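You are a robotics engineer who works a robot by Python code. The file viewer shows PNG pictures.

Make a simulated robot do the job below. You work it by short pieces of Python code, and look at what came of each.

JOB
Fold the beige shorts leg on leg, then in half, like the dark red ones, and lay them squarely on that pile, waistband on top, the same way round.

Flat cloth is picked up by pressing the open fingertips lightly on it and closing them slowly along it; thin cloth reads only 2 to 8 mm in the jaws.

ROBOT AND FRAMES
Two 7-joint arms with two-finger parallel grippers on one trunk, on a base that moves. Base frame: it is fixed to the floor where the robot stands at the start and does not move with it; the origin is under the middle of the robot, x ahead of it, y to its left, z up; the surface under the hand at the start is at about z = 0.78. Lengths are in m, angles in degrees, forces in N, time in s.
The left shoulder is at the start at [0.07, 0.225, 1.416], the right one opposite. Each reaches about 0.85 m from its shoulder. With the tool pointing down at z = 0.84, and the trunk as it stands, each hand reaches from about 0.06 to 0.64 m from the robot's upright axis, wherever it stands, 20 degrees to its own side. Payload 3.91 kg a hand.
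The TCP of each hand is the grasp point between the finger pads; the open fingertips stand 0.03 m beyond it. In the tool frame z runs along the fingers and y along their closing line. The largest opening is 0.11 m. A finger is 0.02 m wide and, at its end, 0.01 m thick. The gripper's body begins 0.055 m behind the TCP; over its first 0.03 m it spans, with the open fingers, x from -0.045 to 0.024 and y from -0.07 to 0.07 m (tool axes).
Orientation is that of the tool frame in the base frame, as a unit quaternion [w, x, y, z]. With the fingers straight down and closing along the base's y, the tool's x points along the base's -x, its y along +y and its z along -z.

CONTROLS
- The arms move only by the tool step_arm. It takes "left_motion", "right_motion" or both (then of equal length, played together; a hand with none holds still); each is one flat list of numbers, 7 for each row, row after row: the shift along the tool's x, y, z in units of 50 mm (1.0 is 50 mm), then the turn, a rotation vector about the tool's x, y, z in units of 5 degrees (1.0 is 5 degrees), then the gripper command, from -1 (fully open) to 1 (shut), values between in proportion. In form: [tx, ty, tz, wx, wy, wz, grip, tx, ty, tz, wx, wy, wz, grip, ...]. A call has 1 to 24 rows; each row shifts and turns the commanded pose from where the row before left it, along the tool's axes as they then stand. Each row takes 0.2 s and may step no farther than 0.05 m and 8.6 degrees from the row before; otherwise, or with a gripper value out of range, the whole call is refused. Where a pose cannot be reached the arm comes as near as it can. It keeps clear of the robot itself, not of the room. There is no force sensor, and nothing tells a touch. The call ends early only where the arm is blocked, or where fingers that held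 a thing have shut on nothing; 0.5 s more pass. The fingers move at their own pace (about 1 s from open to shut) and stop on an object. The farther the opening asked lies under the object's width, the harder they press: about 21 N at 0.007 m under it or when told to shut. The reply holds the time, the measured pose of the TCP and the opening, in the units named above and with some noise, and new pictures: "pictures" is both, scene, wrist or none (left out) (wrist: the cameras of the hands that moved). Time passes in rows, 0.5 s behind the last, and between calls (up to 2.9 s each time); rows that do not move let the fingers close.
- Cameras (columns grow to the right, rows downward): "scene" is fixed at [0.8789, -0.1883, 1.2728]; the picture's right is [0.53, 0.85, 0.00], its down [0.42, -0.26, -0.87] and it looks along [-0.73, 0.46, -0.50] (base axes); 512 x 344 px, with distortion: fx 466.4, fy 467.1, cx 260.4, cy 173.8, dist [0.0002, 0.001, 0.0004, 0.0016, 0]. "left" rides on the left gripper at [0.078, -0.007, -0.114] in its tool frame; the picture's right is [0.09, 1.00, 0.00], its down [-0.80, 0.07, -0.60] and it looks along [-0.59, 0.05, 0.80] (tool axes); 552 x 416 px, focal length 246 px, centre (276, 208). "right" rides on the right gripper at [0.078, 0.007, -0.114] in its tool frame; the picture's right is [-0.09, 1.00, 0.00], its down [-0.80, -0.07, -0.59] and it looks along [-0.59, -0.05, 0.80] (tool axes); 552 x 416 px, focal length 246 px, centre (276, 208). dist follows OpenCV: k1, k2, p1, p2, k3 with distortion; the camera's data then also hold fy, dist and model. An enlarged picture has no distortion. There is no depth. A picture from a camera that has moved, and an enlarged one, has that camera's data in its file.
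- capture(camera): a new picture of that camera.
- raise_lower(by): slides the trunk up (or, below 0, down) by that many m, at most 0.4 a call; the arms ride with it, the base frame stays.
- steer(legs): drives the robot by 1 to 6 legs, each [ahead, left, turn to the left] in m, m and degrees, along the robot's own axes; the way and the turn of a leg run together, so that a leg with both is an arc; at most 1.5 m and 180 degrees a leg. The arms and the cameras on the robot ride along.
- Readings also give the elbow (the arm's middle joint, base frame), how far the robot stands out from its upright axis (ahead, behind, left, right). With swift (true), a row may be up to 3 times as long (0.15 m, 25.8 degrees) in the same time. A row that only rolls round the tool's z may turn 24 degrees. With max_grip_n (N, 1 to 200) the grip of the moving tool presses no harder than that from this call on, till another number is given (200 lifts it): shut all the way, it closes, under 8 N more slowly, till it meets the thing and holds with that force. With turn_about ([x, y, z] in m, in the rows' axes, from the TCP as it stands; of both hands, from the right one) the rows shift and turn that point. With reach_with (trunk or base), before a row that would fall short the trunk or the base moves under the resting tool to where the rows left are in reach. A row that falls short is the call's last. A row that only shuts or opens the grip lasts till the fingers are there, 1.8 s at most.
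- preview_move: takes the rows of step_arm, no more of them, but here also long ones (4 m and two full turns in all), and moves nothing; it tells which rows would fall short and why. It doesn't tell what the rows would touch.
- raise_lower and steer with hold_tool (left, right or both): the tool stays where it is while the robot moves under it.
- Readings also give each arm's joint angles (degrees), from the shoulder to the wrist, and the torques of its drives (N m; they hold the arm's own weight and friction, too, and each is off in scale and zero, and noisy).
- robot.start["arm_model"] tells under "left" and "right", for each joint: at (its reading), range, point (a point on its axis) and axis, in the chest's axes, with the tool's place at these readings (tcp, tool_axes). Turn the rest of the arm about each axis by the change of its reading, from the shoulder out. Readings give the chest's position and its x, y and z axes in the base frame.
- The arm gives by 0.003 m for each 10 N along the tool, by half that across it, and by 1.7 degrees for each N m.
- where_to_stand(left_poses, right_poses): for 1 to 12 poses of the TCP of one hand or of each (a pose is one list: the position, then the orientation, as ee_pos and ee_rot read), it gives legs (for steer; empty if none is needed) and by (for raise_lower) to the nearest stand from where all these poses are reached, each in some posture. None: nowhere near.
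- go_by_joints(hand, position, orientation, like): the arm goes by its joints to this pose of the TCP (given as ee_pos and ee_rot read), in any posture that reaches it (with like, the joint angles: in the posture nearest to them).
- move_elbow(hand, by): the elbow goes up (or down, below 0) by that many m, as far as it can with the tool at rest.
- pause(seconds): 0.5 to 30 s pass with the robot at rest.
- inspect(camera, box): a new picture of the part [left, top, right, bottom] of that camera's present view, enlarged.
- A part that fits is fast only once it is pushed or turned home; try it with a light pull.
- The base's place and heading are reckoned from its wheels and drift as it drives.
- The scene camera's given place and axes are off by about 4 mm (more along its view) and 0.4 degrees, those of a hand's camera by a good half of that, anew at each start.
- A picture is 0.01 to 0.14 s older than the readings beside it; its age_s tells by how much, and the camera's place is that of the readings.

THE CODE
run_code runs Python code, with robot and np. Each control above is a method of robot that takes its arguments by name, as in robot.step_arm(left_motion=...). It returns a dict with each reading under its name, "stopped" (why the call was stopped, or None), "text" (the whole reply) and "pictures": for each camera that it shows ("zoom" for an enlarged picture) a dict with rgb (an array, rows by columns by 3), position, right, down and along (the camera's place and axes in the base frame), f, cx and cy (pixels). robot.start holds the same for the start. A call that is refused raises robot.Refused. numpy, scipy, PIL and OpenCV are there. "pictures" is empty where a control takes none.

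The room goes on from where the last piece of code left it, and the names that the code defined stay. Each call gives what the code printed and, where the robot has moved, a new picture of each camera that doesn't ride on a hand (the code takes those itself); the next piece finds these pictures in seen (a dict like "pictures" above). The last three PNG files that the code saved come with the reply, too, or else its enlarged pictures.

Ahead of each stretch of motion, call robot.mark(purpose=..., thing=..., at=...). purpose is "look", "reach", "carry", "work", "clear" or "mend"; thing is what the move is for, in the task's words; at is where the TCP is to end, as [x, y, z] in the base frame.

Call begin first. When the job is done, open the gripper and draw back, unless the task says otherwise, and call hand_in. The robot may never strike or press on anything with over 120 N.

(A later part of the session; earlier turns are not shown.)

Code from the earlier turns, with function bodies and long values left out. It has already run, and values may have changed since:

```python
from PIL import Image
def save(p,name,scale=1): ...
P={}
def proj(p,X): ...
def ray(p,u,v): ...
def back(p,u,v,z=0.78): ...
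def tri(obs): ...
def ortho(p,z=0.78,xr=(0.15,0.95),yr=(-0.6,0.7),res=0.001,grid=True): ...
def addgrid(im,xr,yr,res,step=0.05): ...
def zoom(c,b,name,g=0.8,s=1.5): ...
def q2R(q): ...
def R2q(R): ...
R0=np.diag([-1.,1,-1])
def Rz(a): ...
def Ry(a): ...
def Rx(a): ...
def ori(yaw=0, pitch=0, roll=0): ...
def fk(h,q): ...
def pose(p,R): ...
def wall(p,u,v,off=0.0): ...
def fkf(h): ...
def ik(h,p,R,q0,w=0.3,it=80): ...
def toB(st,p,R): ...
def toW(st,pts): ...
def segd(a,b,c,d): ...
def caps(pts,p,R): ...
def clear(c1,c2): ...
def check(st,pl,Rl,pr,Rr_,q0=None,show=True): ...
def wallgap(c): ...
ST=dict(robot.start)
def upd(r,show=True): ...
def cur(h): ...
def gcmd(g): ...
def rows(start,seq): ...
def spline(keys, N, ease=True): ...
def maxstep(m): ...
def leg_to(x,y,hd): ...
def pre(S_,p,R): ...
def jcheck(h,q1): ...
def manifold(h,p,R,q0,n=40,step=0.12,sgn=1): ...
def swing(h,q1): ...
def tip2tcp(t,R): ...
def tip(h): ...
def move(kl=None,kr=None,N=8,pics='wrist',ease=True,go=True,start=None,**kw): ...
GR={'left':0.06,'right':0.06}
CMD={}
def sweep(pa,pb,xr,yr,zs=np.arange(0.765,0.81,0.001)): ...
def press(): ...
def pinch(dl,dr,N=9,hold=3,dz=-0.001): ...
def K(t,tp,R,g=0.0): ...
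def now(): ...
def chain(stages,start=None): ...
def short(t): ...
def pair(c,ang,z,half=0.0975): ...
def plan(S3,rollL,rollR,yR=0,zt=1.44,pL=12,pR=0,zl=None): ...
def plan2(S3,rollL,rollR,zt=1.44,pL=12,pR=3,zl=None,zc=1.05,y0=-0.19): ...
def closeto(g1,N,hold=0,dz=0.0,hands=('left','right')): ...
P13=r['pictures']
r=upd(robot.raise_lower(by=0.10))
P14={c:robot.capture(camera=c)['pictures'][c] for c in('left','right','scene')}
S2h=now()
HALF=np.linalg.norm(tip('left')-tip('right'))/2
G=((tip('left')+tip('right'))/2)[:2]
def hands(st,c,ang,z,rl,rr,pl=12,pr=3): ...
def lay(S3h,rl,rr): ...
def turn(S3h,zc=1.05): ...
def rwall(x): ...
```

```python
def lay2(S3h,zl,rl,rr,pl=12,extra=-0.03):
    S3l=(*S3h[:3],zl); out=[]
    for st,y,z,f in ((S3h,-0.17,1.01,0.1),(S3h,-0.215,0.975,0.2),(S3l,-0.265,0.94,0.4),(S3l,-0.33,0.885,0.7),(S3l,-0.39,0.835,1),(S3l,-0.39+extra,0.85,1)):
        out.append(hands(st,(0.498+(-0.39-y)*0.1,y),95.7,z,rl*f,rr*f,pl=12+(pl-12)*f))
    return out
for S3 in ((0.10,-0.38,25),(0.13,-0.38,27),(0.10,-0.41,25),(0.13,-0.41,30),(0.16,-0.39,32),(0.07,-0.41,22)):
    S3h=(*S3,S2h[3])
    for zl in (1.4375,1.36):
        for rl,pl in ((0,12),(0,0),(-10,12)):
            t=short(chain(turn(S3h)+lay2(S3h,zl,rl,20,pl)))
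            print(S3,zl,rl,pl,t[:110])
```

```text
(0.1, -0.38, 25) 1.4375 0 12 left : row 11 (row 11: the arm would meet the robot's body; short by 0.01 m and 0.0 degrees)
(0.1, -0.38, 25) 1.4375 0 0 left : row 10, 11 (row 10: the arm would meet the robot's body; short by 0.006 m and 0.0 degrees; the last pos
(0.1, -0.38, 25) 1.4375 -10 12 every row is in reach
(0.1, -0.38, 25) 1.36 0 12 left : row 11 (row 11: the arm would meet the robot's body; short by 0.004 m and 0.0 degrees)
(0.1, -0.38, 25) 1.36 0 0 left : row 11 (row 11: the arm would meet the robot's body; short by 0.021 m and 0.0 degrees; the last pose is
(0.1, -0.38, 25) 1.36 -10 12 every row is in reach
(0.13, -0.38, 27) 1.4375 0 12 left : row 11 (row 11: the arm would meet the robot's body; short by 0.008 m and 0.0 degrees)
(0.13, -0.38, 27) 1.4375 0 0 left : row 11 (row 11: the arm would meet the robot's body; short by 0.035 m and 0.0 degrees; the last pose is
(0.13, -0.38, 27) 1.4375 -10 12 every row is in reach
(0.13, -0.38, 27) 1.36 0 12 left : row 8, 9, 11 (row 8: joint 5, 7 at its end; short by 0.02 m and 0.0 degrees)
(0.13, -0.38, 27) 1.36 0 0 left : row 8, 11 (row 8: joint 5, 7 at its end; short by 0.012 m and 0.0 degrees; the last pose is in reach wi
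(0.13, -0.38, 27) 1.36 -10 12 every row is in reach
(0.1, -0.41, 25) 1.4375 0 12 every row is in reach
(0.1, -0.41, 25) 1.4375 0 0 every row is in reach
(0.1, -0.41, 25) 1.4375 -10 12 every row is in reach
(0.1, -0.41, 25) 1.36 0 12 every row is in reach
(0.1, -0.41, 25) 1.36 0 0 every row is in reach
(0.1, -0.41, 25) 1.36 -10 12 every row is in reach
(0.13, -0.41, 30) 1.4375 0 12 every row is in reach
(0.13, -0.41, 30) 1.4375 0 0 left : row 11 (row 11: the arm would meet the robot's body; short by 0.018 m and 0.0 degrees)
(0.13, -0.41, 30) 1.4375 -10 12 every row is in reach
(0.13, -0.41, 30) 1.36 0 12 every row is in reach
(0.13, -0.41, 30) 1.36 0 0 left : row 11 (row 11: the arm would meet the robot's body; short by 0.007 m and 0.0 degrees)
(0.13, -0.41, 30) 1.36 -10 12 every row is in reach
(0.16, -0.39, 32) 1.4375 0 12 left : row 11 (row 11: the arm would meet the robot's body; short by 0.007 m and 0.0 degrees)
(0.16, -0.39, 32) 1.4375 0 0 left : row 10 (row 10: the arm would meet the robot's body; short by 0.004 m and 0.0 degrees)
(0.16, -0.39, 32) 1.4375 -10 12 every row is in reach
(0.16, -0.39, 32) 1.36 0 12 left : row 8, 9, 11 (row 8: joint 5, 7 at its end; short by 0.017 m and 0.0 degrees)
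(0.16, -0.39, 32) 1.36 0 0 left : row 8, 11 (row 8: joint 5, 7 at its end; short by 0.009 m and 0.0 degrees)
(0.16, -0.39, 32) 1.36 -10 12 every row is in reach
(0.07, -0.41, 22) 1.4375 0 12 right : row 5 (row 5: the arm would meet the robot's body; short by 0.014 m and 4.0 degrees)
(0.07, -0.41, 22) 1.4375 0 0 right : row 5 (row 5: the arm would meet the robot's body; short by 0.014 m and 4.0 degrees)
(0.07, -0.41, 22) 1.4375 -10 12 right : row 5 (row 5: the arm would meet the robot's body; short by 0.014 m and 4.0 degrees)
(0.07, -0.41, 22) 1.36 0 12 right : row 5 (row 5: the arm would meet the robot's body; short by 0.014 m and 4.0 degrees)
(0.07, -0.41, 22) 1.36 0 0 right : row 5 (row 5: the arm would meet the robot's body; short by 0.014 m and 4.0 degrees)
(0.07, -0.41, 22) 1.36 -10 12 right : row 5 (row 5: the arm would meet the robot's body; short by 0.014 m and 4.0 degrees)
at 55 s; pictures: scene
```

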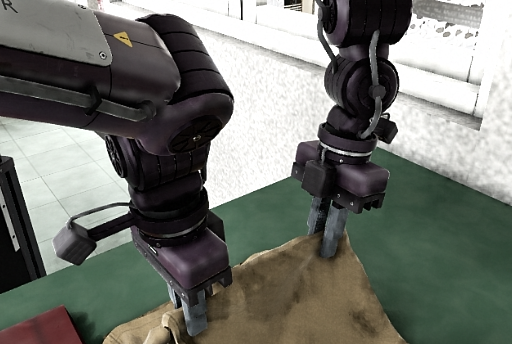

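```python
S3=(0.11,-0.405,27); S3h=(*S3,S2h[3])
print(short(chain(turn(S3h)+lay2(S3h,S2h[3],0,20))))
c1=toW(S2h,toB(S3h,[0.472,-0.13,1.055],R0)[0]); a1=95.7-S3[2]+S2h[2]; print(c1,a1)
z0=tip('left')[2]
seqL=[];seqR=[]
N=24
def sm(s): s=np.clip(s,0,1); return 0.5*s+0.5*(3*s*s-2*s**3)
for k in range(1,N+1):
    z=z0+(1.055-z0)*sm(k/8); s=sm((k-6)/18)
    _,(pl,Rl),(pr,Rr_)=hands(None,G+s*(c1[:2]-G),6.3+s*(a1-6.3),z,0,0)
    seqL.append((tip2tcp(pl,Rl),Rl,0.0)); seqR.append((tip2tcp(pr,Rr_),Rr_,0.0))
ml=rows(cur('left'),seqL); mr=rows(cur('right'),seqR); print(maxstep(ml),maxstep(mr))
pv=robot.preview_move(left_motion=ml,right_motion=mr)['text']; print(pv)
if pv.startswith('every'):
    robot.mark(purpose='work',thing='fold the beige shorts in half and turn them like the pile',at=[float(v) for v in seqL[-1][0]])
    r=upd(robot.step_arm(left_motion=ml,right_motion=mr,pictures='wrist'))
    P15=r['pictures']; save(P15['left'],'left.png',1.5); save(P15['right'],'right.png',1.5); save(robot.capture(camera='scene')['pictures']['scene'],'scene.png',2)
```

```text
every row is in reach
[0.4453033  0.18558533 1.055     ] 113.30000000000001
(np.float64(0.026), np.float64(7.4)) (np.float64(0.026), np.float64(7.4))
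every row is in reach
t 60.4 stopped None
  left [0.3484 0.1468 1.0851] z [ 0.2   0.08 -0.98] y [-0.39  0.92 -0.  ] gap 0.0095 elbow [0.103, 0.325, 1.412] q [85.3, 44.1, -107.0, 130.0, -70.2, -26.4, 151.0]
  right [0.5329 0.2277 1.0851] z [-0.05 -0.03 -1.  ] y [ 0.39 -0.92  0.01] gap 0.0092 elbow [0.56, -0.046, 1.44] q [92.6, -8.3, -117.4, 54.5, -68.7, 20.7, -3.3]
  base [0.1834, -0.186, 44.6] chest [0.1875, -0.1779, 1.4391]
at 61 s; pictures: scene, left.png, right.png, scene.png
```

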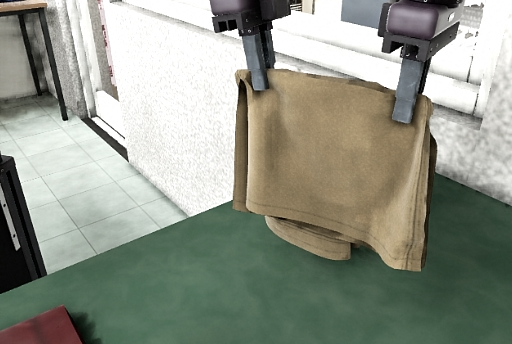

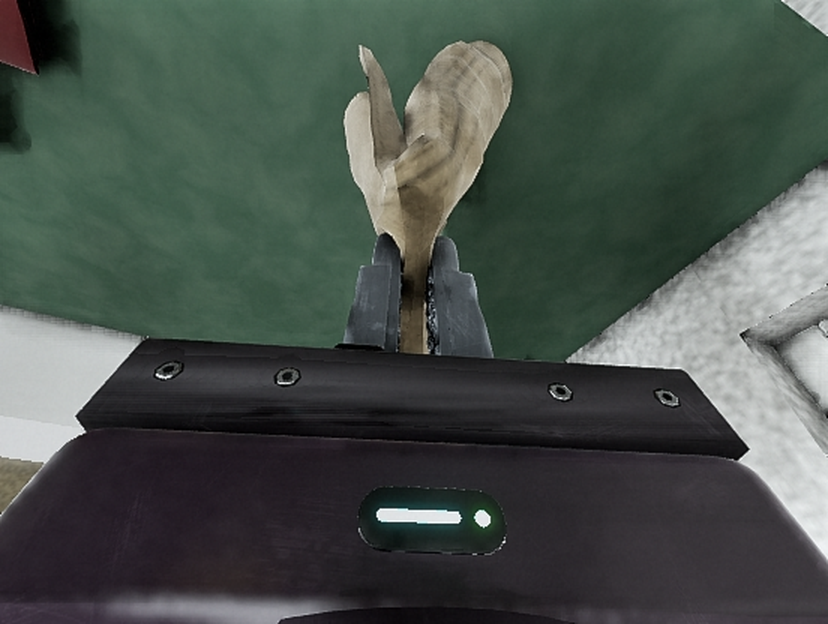

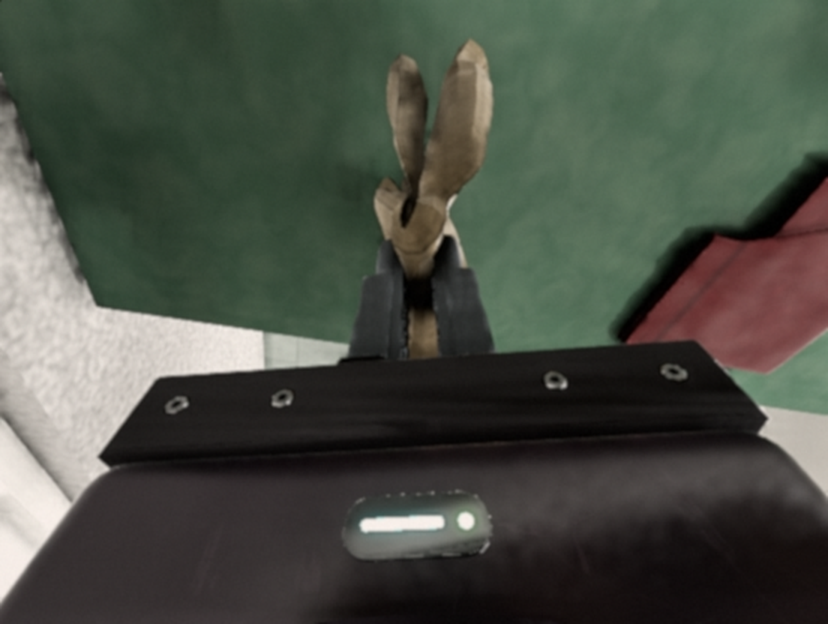

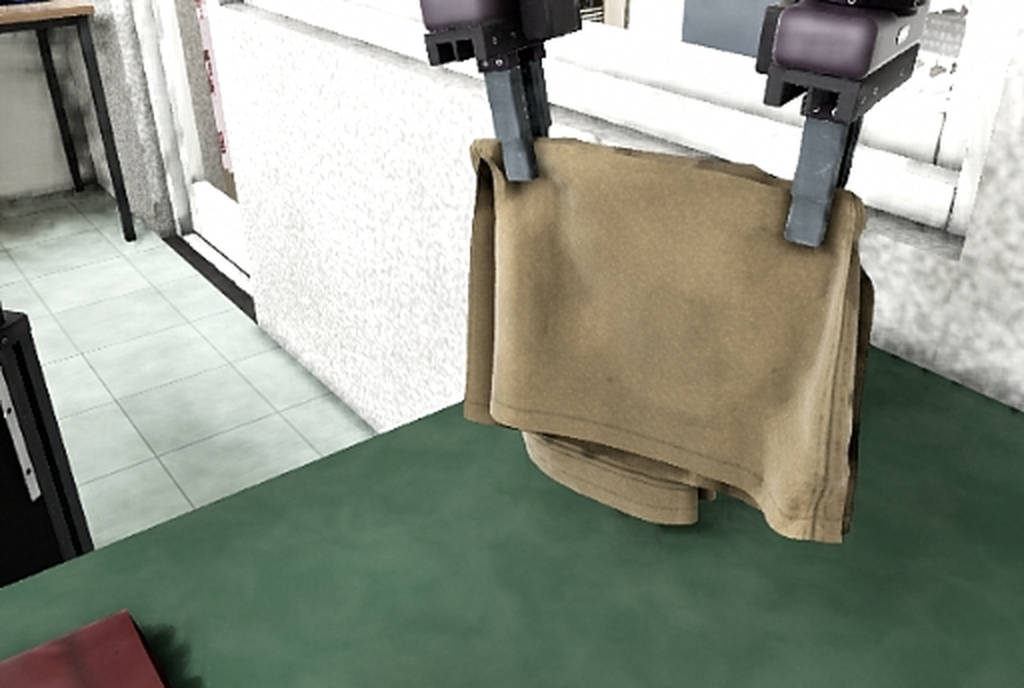

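```python
robot.mark(purpose='carry',thing='folded beige shorts to the red pile',at=[0.37,-0.14,1.085])
r=upd(robot.steer(legs=[leg_to(*S3)]))
P16={c:robot.capture(camera=c)['pictures'][c] for c in('left','right','scene')}
save(P16['left'],'left.png',1.5); save(P16['right'],'right.png',1.5)
Image.fromarray(np.hstack([ortho(P16[c],0.803,xr=(0.25,0.75),yr=(-0.55,-0.05),res=0.0007) for c in('left','right')])).save('o.png')
print(tip('left'),tip('right'),ST['stands out'])
```

```text
t 63.5 stopped None
  left [ 0.3662 -0.1393  1.0849] z [ 0.21  0.02 -0.98] y [-0.1  1.  -0. ] gap 0.0098 elbow [0.185, 0.105, 1.411] q [85.2, 44.0, -107.0, 129.8, -70.1, -26.4, 150.8]
  right [ 0.5664 -0.1173  1.0853] z [-0.05 -0.01 -1.  ] y [ 0.1  -0.99  0.01] gap 0.0092 elbow [0.51, -0.385, 1.44] q [92.6, -8.3, -117.4, 54.4, -68.7, 20.7, -3.3]
  base [0.1047, -0.4034, 26.9] chest [0.1151, -0.4013, 1.439]
[ 0.37238984 -0.13876172  1.05555045] [ 0.56485388 -0.11761778  1.05534155] [0.64, 0.26, 0.49, 0.29]
at 64 s; pictures: scene, left.png, right.png, o.png
```

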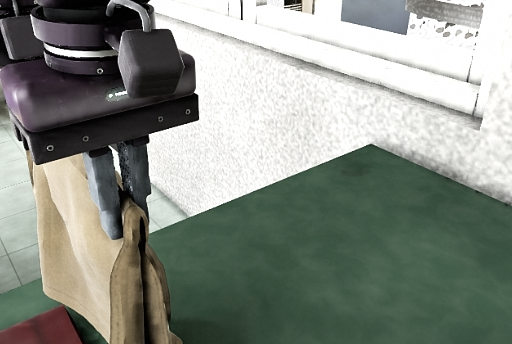

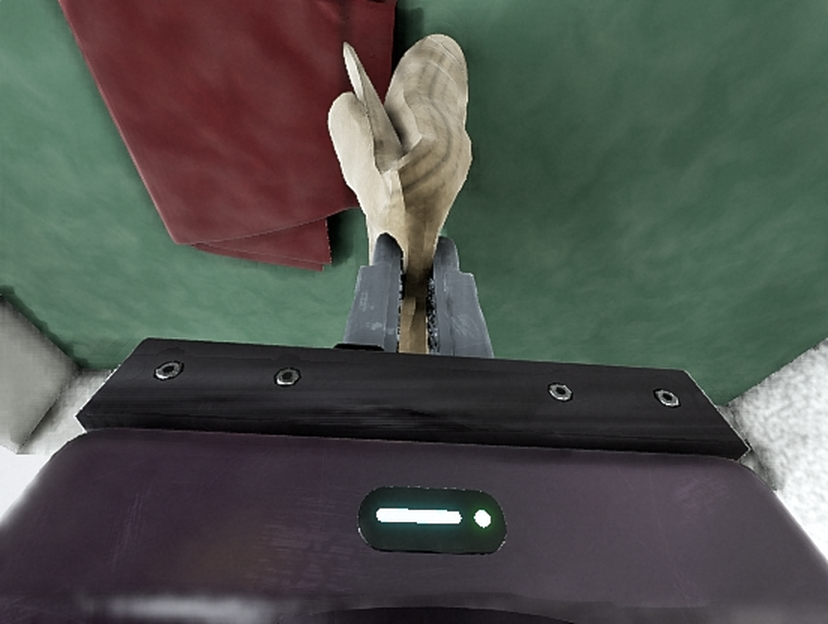

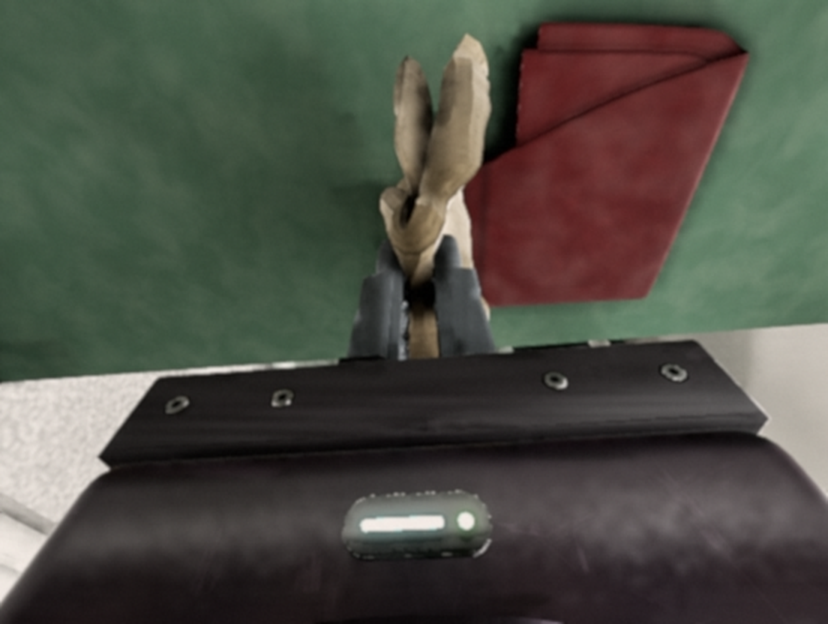

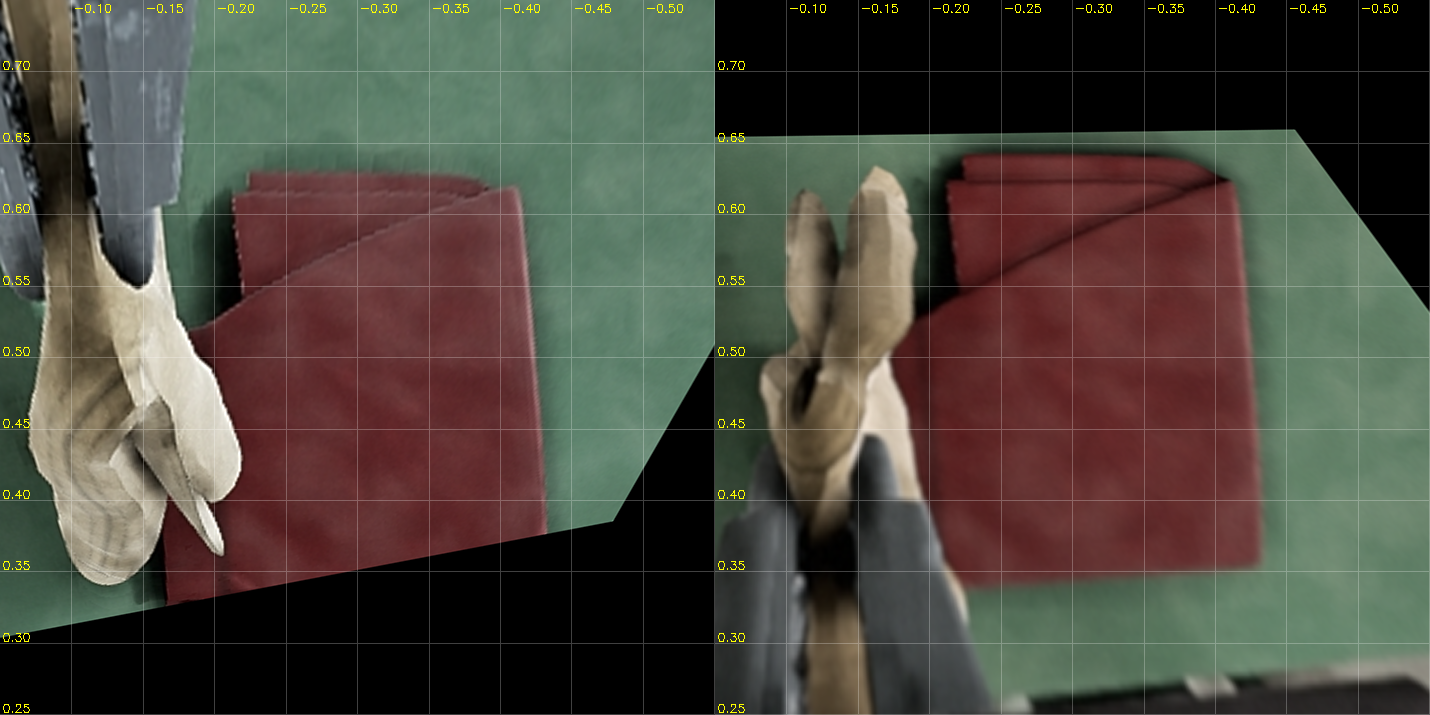

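```python
def KK(t,y,z,rl=0,rr=0,ang=95.2,dx=0.0,g=0.0):
    _,(pl,Rl),(pr,Rr_)=hands(None,(0.494+dx-(y+0.39)*0.087,y),ang,z,rl,rr)
    return K(t,pl,Rl,g),K(t,pr,Rr_,g)
def both(keys,**kw): return move([k[0] for k in keys],[k[1] for k in keys],**kw)
keys=[KK(0.35,-0.137,1.003,ang=95.8),KK(0.65,-0.175,0.978,0,2),KK(1,-0.23,0.952,0,5)]
robot.mark(purpose='carry',thing='lay the folded beige shorts on the red pile',at=[0.392,-0.40,0.865])
r=both(keys,N=12)
if r:
    P17=r['pictures']; save(P17['left'],'left.png',1.5); save(P17['right'],'right.png',1.5); save(robot.capture(camera='scene')['pictures']['scene'],'scene.png',2)
```

```text
{'left_motion': (0.017, 0.2), 'right_motion': (0.018, 0.8)}
t 67.7 stopped None
  left [ 0.3787 -0.2408  0.9819] z [ 0.21  0.02 -0.98] y [-0.09  1.   -0.  ] gap 0.0097 elbow [0.267, 0.028, 1.329] q [69.6, 20.7, -111.9, 112.1, -63.5, -39.7, 154.6]
  right [ 0.5784 -0.2251  0.982 ] z [-0.06  0.08 -1.  ] y [ 0.09 -0.99 -0.08] gap 0.0092 elbow [0.561, -0.491, 1.394] q [83.8, 14.2, -119.7, 75.7, -53.7, 4.6, -4.4]
  base [0.1047, -0.4033, 26.9] chest [0.116, -0.4015, 1.4388]
at 68 s; pictures: scene, left.png, right.png, scene.png
```

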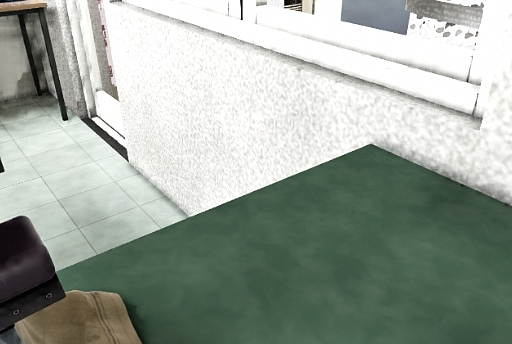

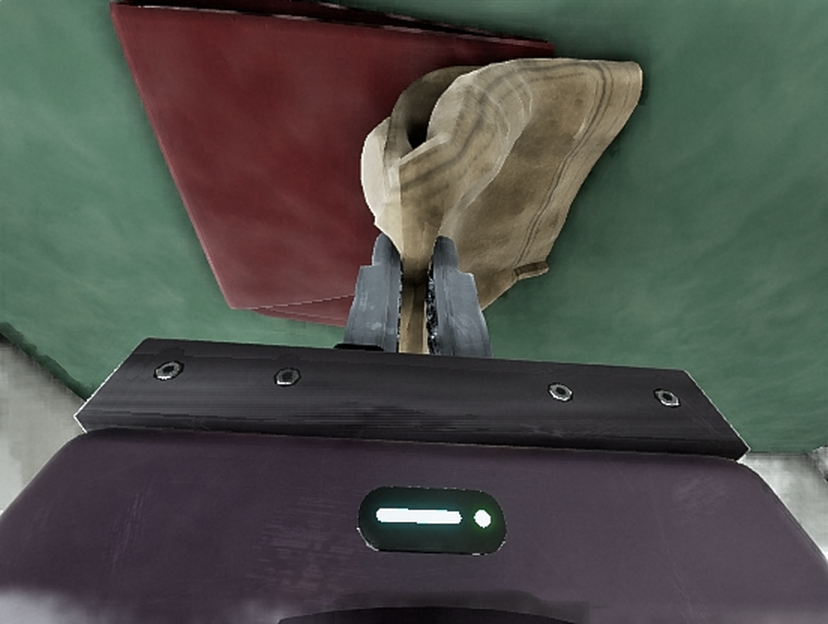

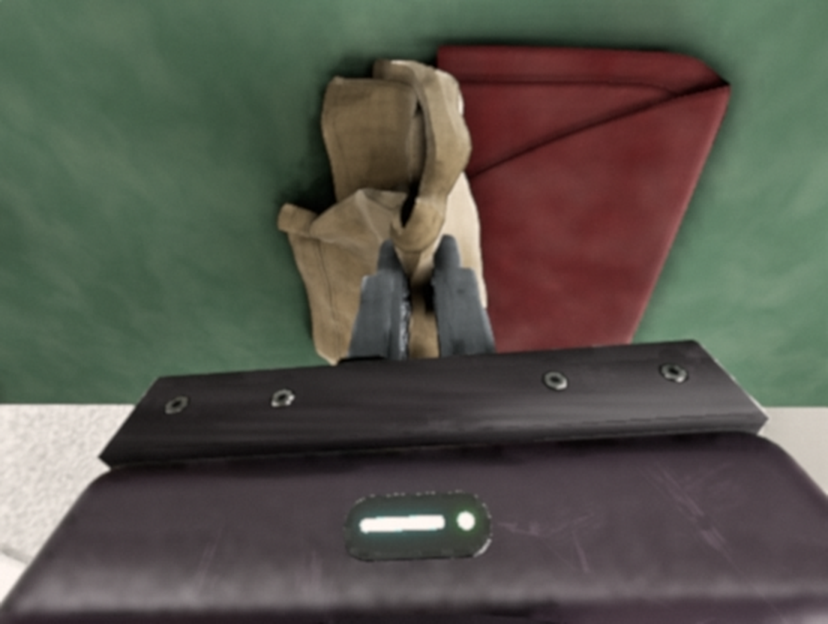

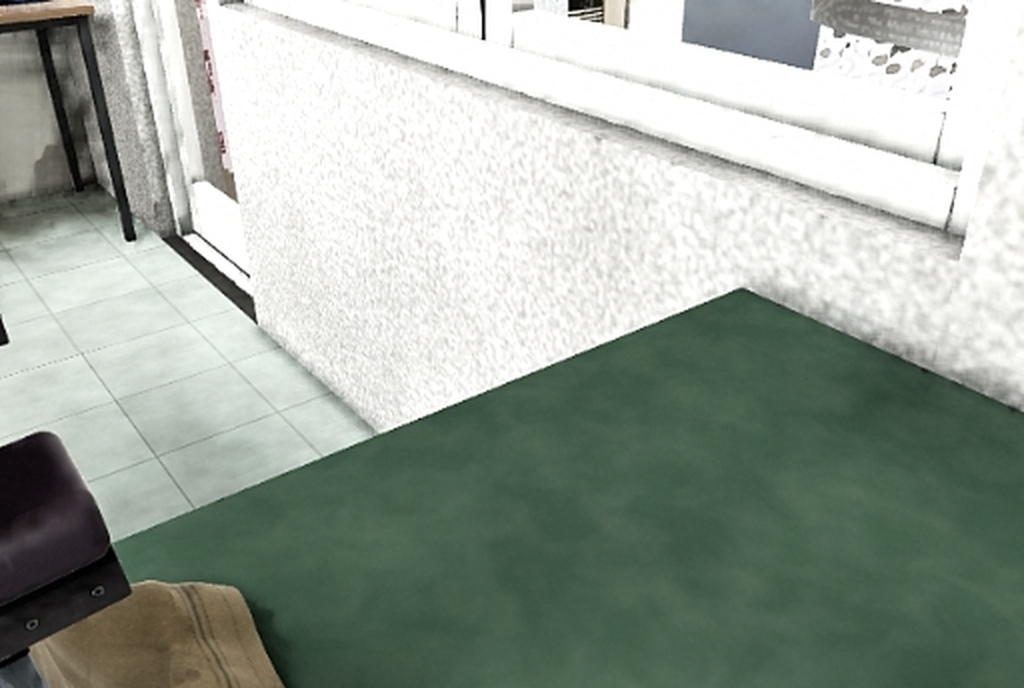

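```python
zoom('right',[190,20,340,150],'zr',0.6,1.7)
zoom('left',[220,20,400,160],'zl',0.6,1.7)
Image.fromarray(np.hstack([ortho(P17[c],0.808,xr=(0.25,0.75),yr=(-0.5,0.0),res=0.0007) for c in('left','right')])).save('o.png')
```

```text
at 68 s; pictures: zr.png, zl.png, o.png
```

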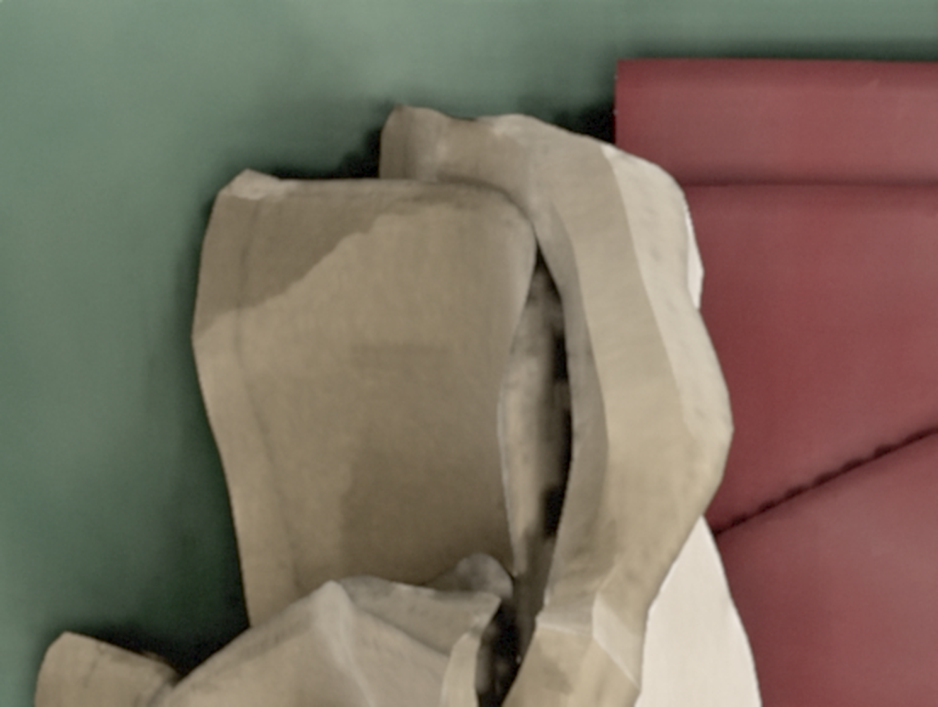

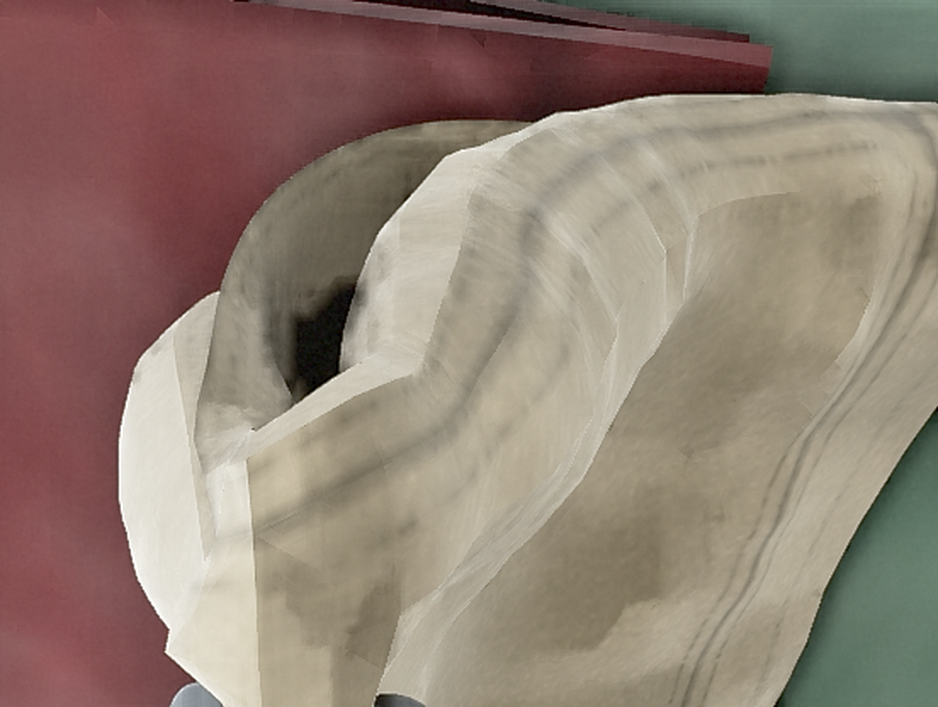

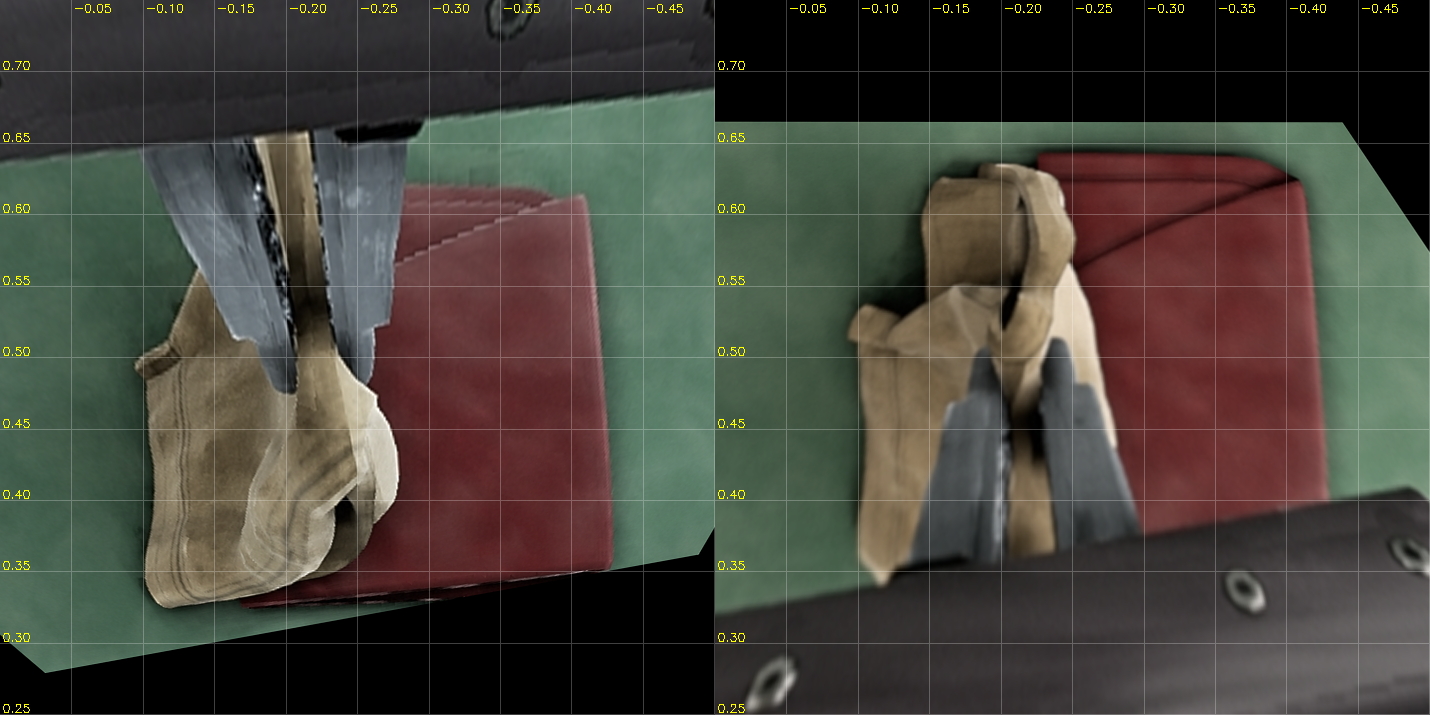

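```python
keys=[KK(0.35,-0.285,0.915,0,11),KK(0.7,-0.342,0.872,0,19),KK(1,-0.385,0.838,0,26)]
r=both(keys,N=14)
if r:
    P18=r['pictures']; save(P18['left'],'left.png',1.5); save(P18['right'],'right.png',1.5)
    Image.fromarray(np.hstack([ortho(P18[c],0.815,xr=(0.25,0.75),yr=(-0.55,-0.05),res=0.0007) for c in('left','right')])).save('o.png')
```

```text
{'left_motion': (0.019, 0.0), 'right_motion': (0.02, 2.0)}
t 71.8 stopped None
  left [ 0.3924 -0.3949  0.8671] z [ 0.2   0.02 -0.98] y [-0.09  1.    0.  ] gap 0.0098 elbow [0.29, -0.125, 1.236] q [49.0, -7.7, -114.9, 75.3, -53.3, -45.1, 146.2]
  right [ 0.5925 -0.3887  0.8645] z [-0.1   0.43 -0.9 ] y [ 0.09 -0.89 -0.44] gap 0.0083 elbow [0.544, -0.658, 1.333] q [65.8, 44.3, -124.8, 79.8, -15.9, 7.8, -32.7]
  base [0.1047, -0.4033, 26.9] chest [0.1158, -0.4041, 1.4389]
at 72 s; pictures: scene, left.png, right.png, o.png
```

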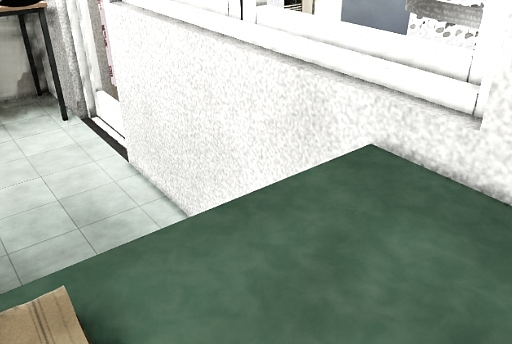

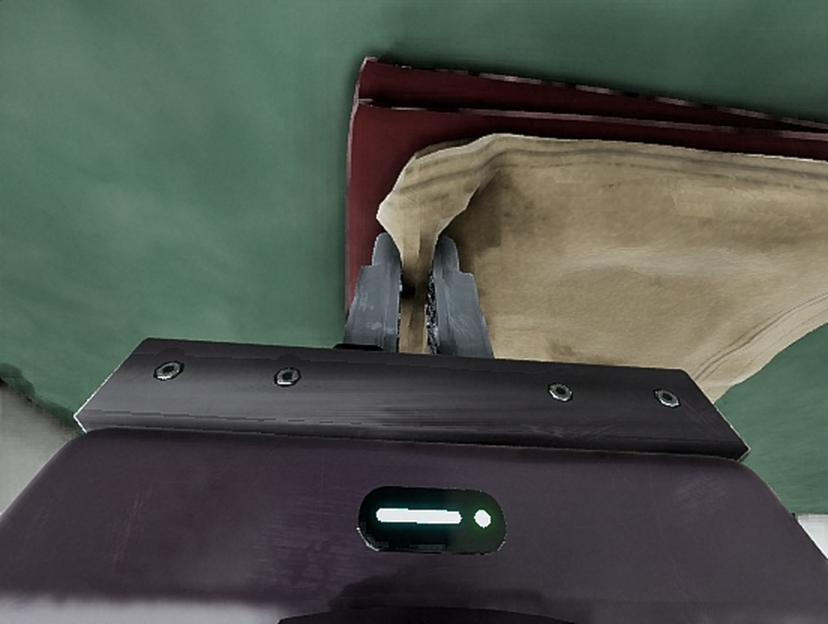

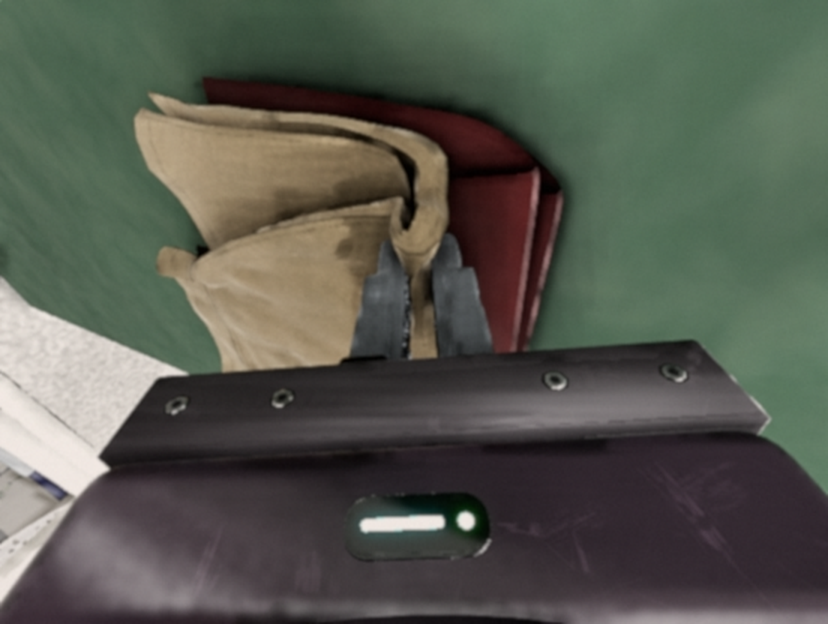

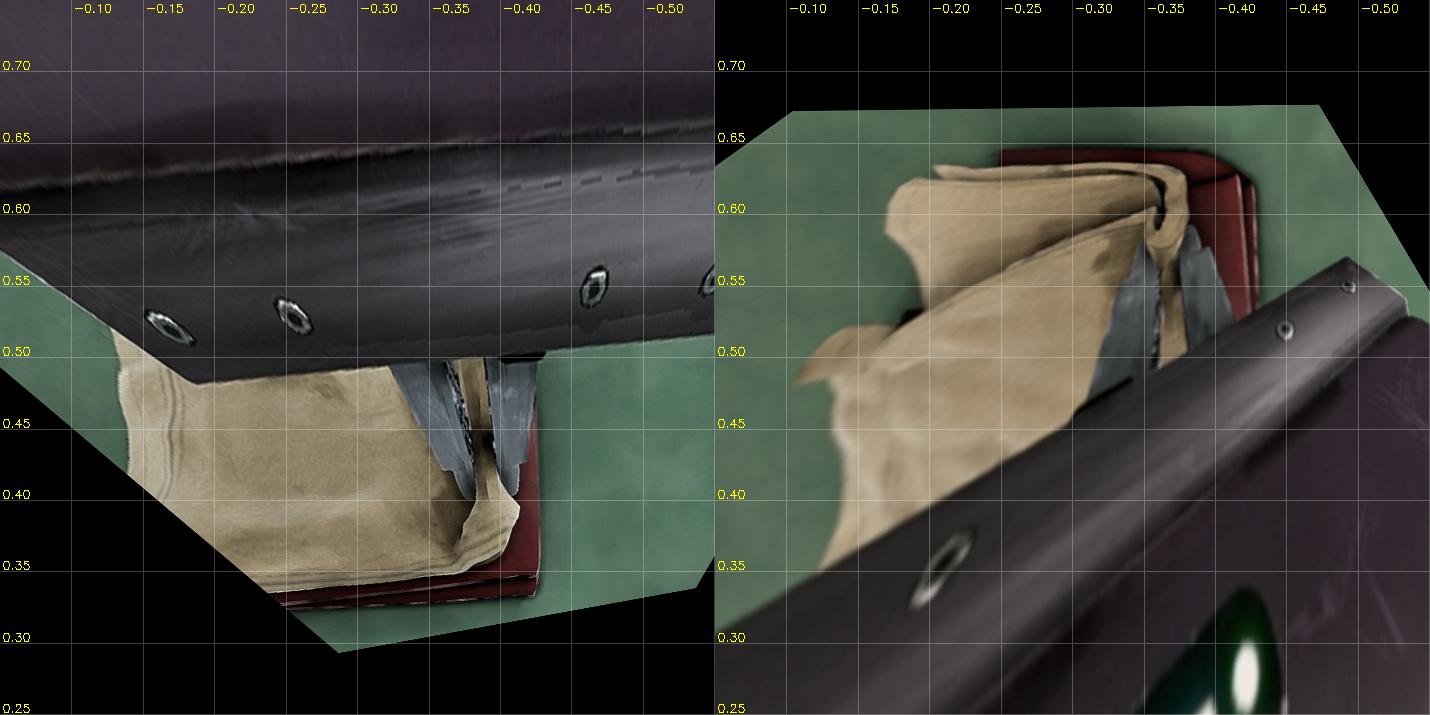

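```python
z=zoom('scene',[0,250,140,344],'zs',0.8,2)
print('red corner',back(P['scene'],127/2,612/2,0.803).round(3))
for zz in (0.815,0.825,0.835): print(zz,back(seen['scene'],64,286,zz).round(3))
print(tri([(P18['right'],160/1.5,262/1.5),(P17['right'],280/1.5,222/1.5)]))
zoom('right',[80,40,400,260],'zr',0.7,1.8)
```

```text
red corner [ 0.346 -0.169  0.803]
0.815 [ 0.321 -0.16   0.815]
0.825 [ 0.334 -0.161  0.825]
0.835 [ 0.346 -0.161  0.835]
(array([ 0.50258763, -0.09814731,  0.80395715]), [array([ -4.9, -10.5]), array([ 5.5, 10.4])])
at 72 s; pictures: zs.png, zr.png
```

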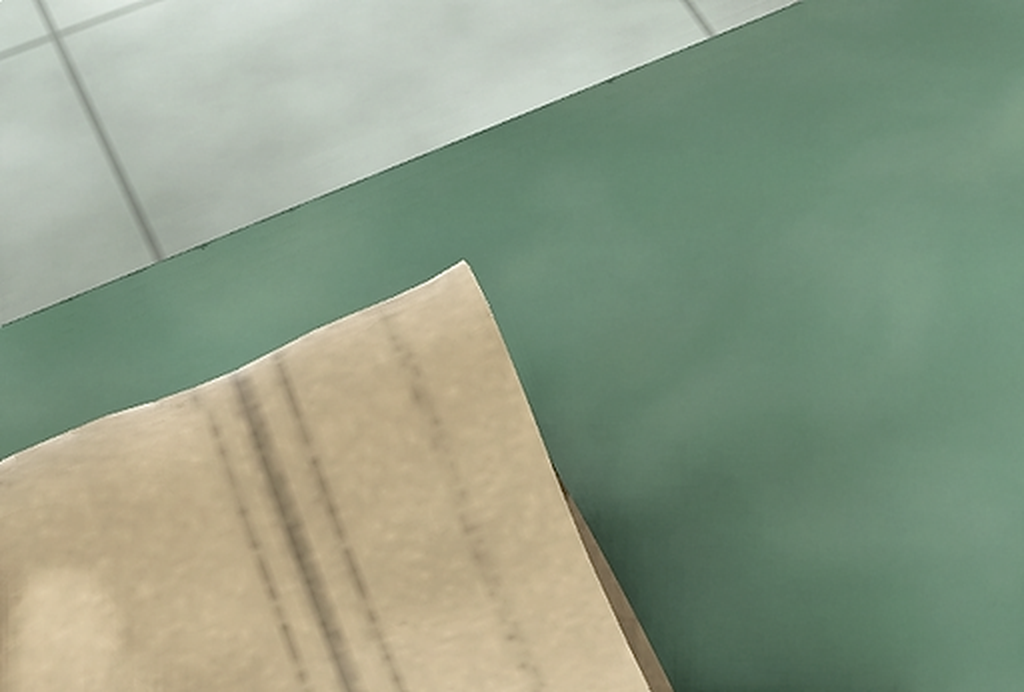

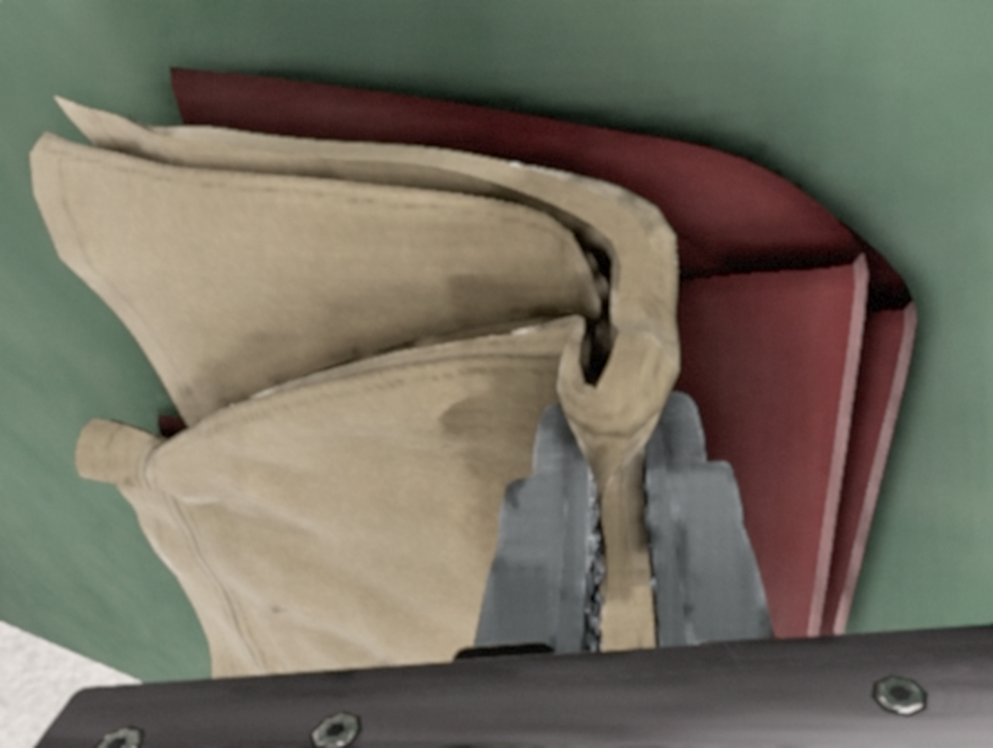

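```python
keys=[KK(0.4,-0.396,0.829,0,28),KK(1,-0.398,0.830,0,28,g=0.055)]
r=both(keys,N=10,ease=False)
if r:
    P19=r['pictures']; save(P19['left'],'left.png',1.5); save(P19['right'],'right.png',1.5)
```

```text
{'left_motion': (0.005, 0.1), 'right_motion': (0.005, 0.5)}
t 75.6 stopped None
  left [ 0.3917 -0.4065  0.8591] z [ 0.21  0.02 -0.98] y [-0.09  1.    0.  ] gap 0.0547 elbow [0.28, -0.134, 1.224] q [45.3, -8.3, -113.0, 72.3, -51.4, -47.8, 141.7]
  right [ 0.5945 -0.4028  0.8561] z [-0.1   0.46 -0.88] y [ 0.08 -0.88 -0.47] gap 0.0554 elbow [0.539, -0.666, 1.328] q [63.7, 45.7, -124.8, 78.0, -12.7, 10.2, -34.5]
  base [0.1047, -0.4033, 26.9] chest [0.1156, -0.4043, 1.439]
at 76 s; pictures: scene, left.png, right.png
```

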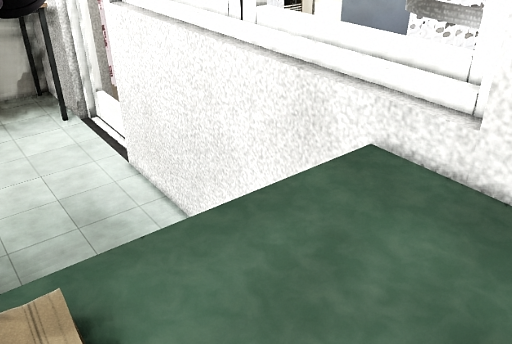

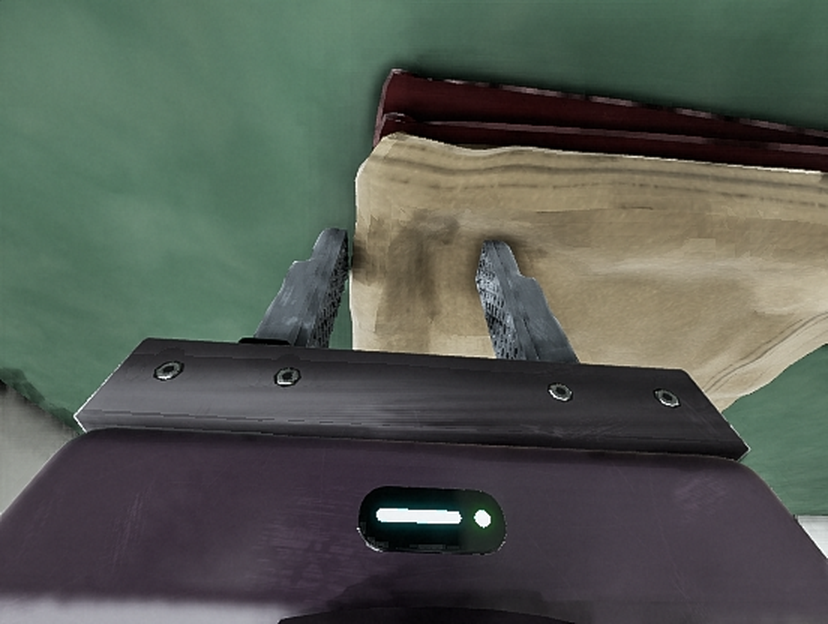

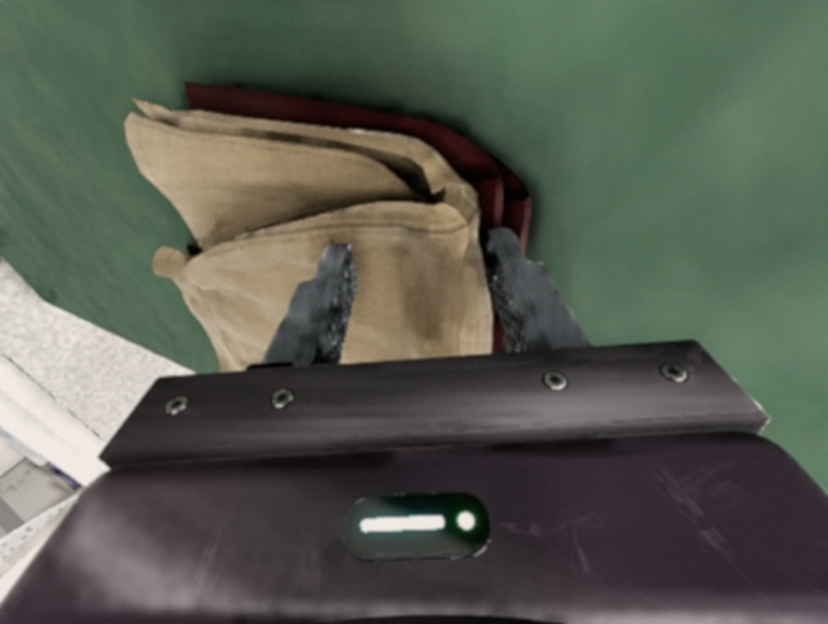

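```python
a0=tip('left'); Ra=cur('left')[1]; b0=tip('right'); Rb=cur('right')[1]
kl=[K(0.3,a0+[0,-0.002,0.04],Ra,0.06),K(1,[0.36,-0.27,1.0],ori(3,14,0),0.09)]
kr=[K(0.3,b0+[0.002,-0.014,0.038],ori(185.2,3,-24),0.06),K(1,[0.60,-0.27,1.0],ori(185.2,6,0),0.09)]
robot.mark(purpose='clear',thing='folded beige shorts on the red pile',at=[0.354,-0.27,1.03])
r=move(kl,kr,N=12)
if r:
    P20=r['pictures']; save(P20['left'],'left.png',2); save(P20['right'],'right.png',2)
    Image.fromarray(np.hstack([ortho(P20[c],0.815,xr=(0.25,0.75),yr=(-0.55,-0.05),res=0.0007) for c in('left','right')])).save('o.png')
```

```text
{'left_motion': (0.031, 0.4), 'right_motion': (0.031, 3.6)}
t 78.8 stopped None
  left [ 0.3525 -0.2696  1.0286] z [ 0.24  0.01 -0.97] y [-0.05  1.   -0.  ] gap 0.0903 elbow [0.287, 0.013, 1.34] q [72.1, 16.3, -109.5, 121.5, -74.9, -41.4, 169.6]
  right [ 0.6024 -0.2695  1.0302] z [-0.1  -0.01 -0.99] y [ 0.09 -1.   -0.  ] gap 0.0904 elbow [0.571, -0.521, 1.42] q [88.6, 20.4, -116.5, 79.2, -63.9, 9.1, -8.3]
  base [0.1047, -0.4033, 26.9] chest [0.116, -0.4026, 1.439]
at 79 s; pictures: scene, left.png, right.png, o.png
```

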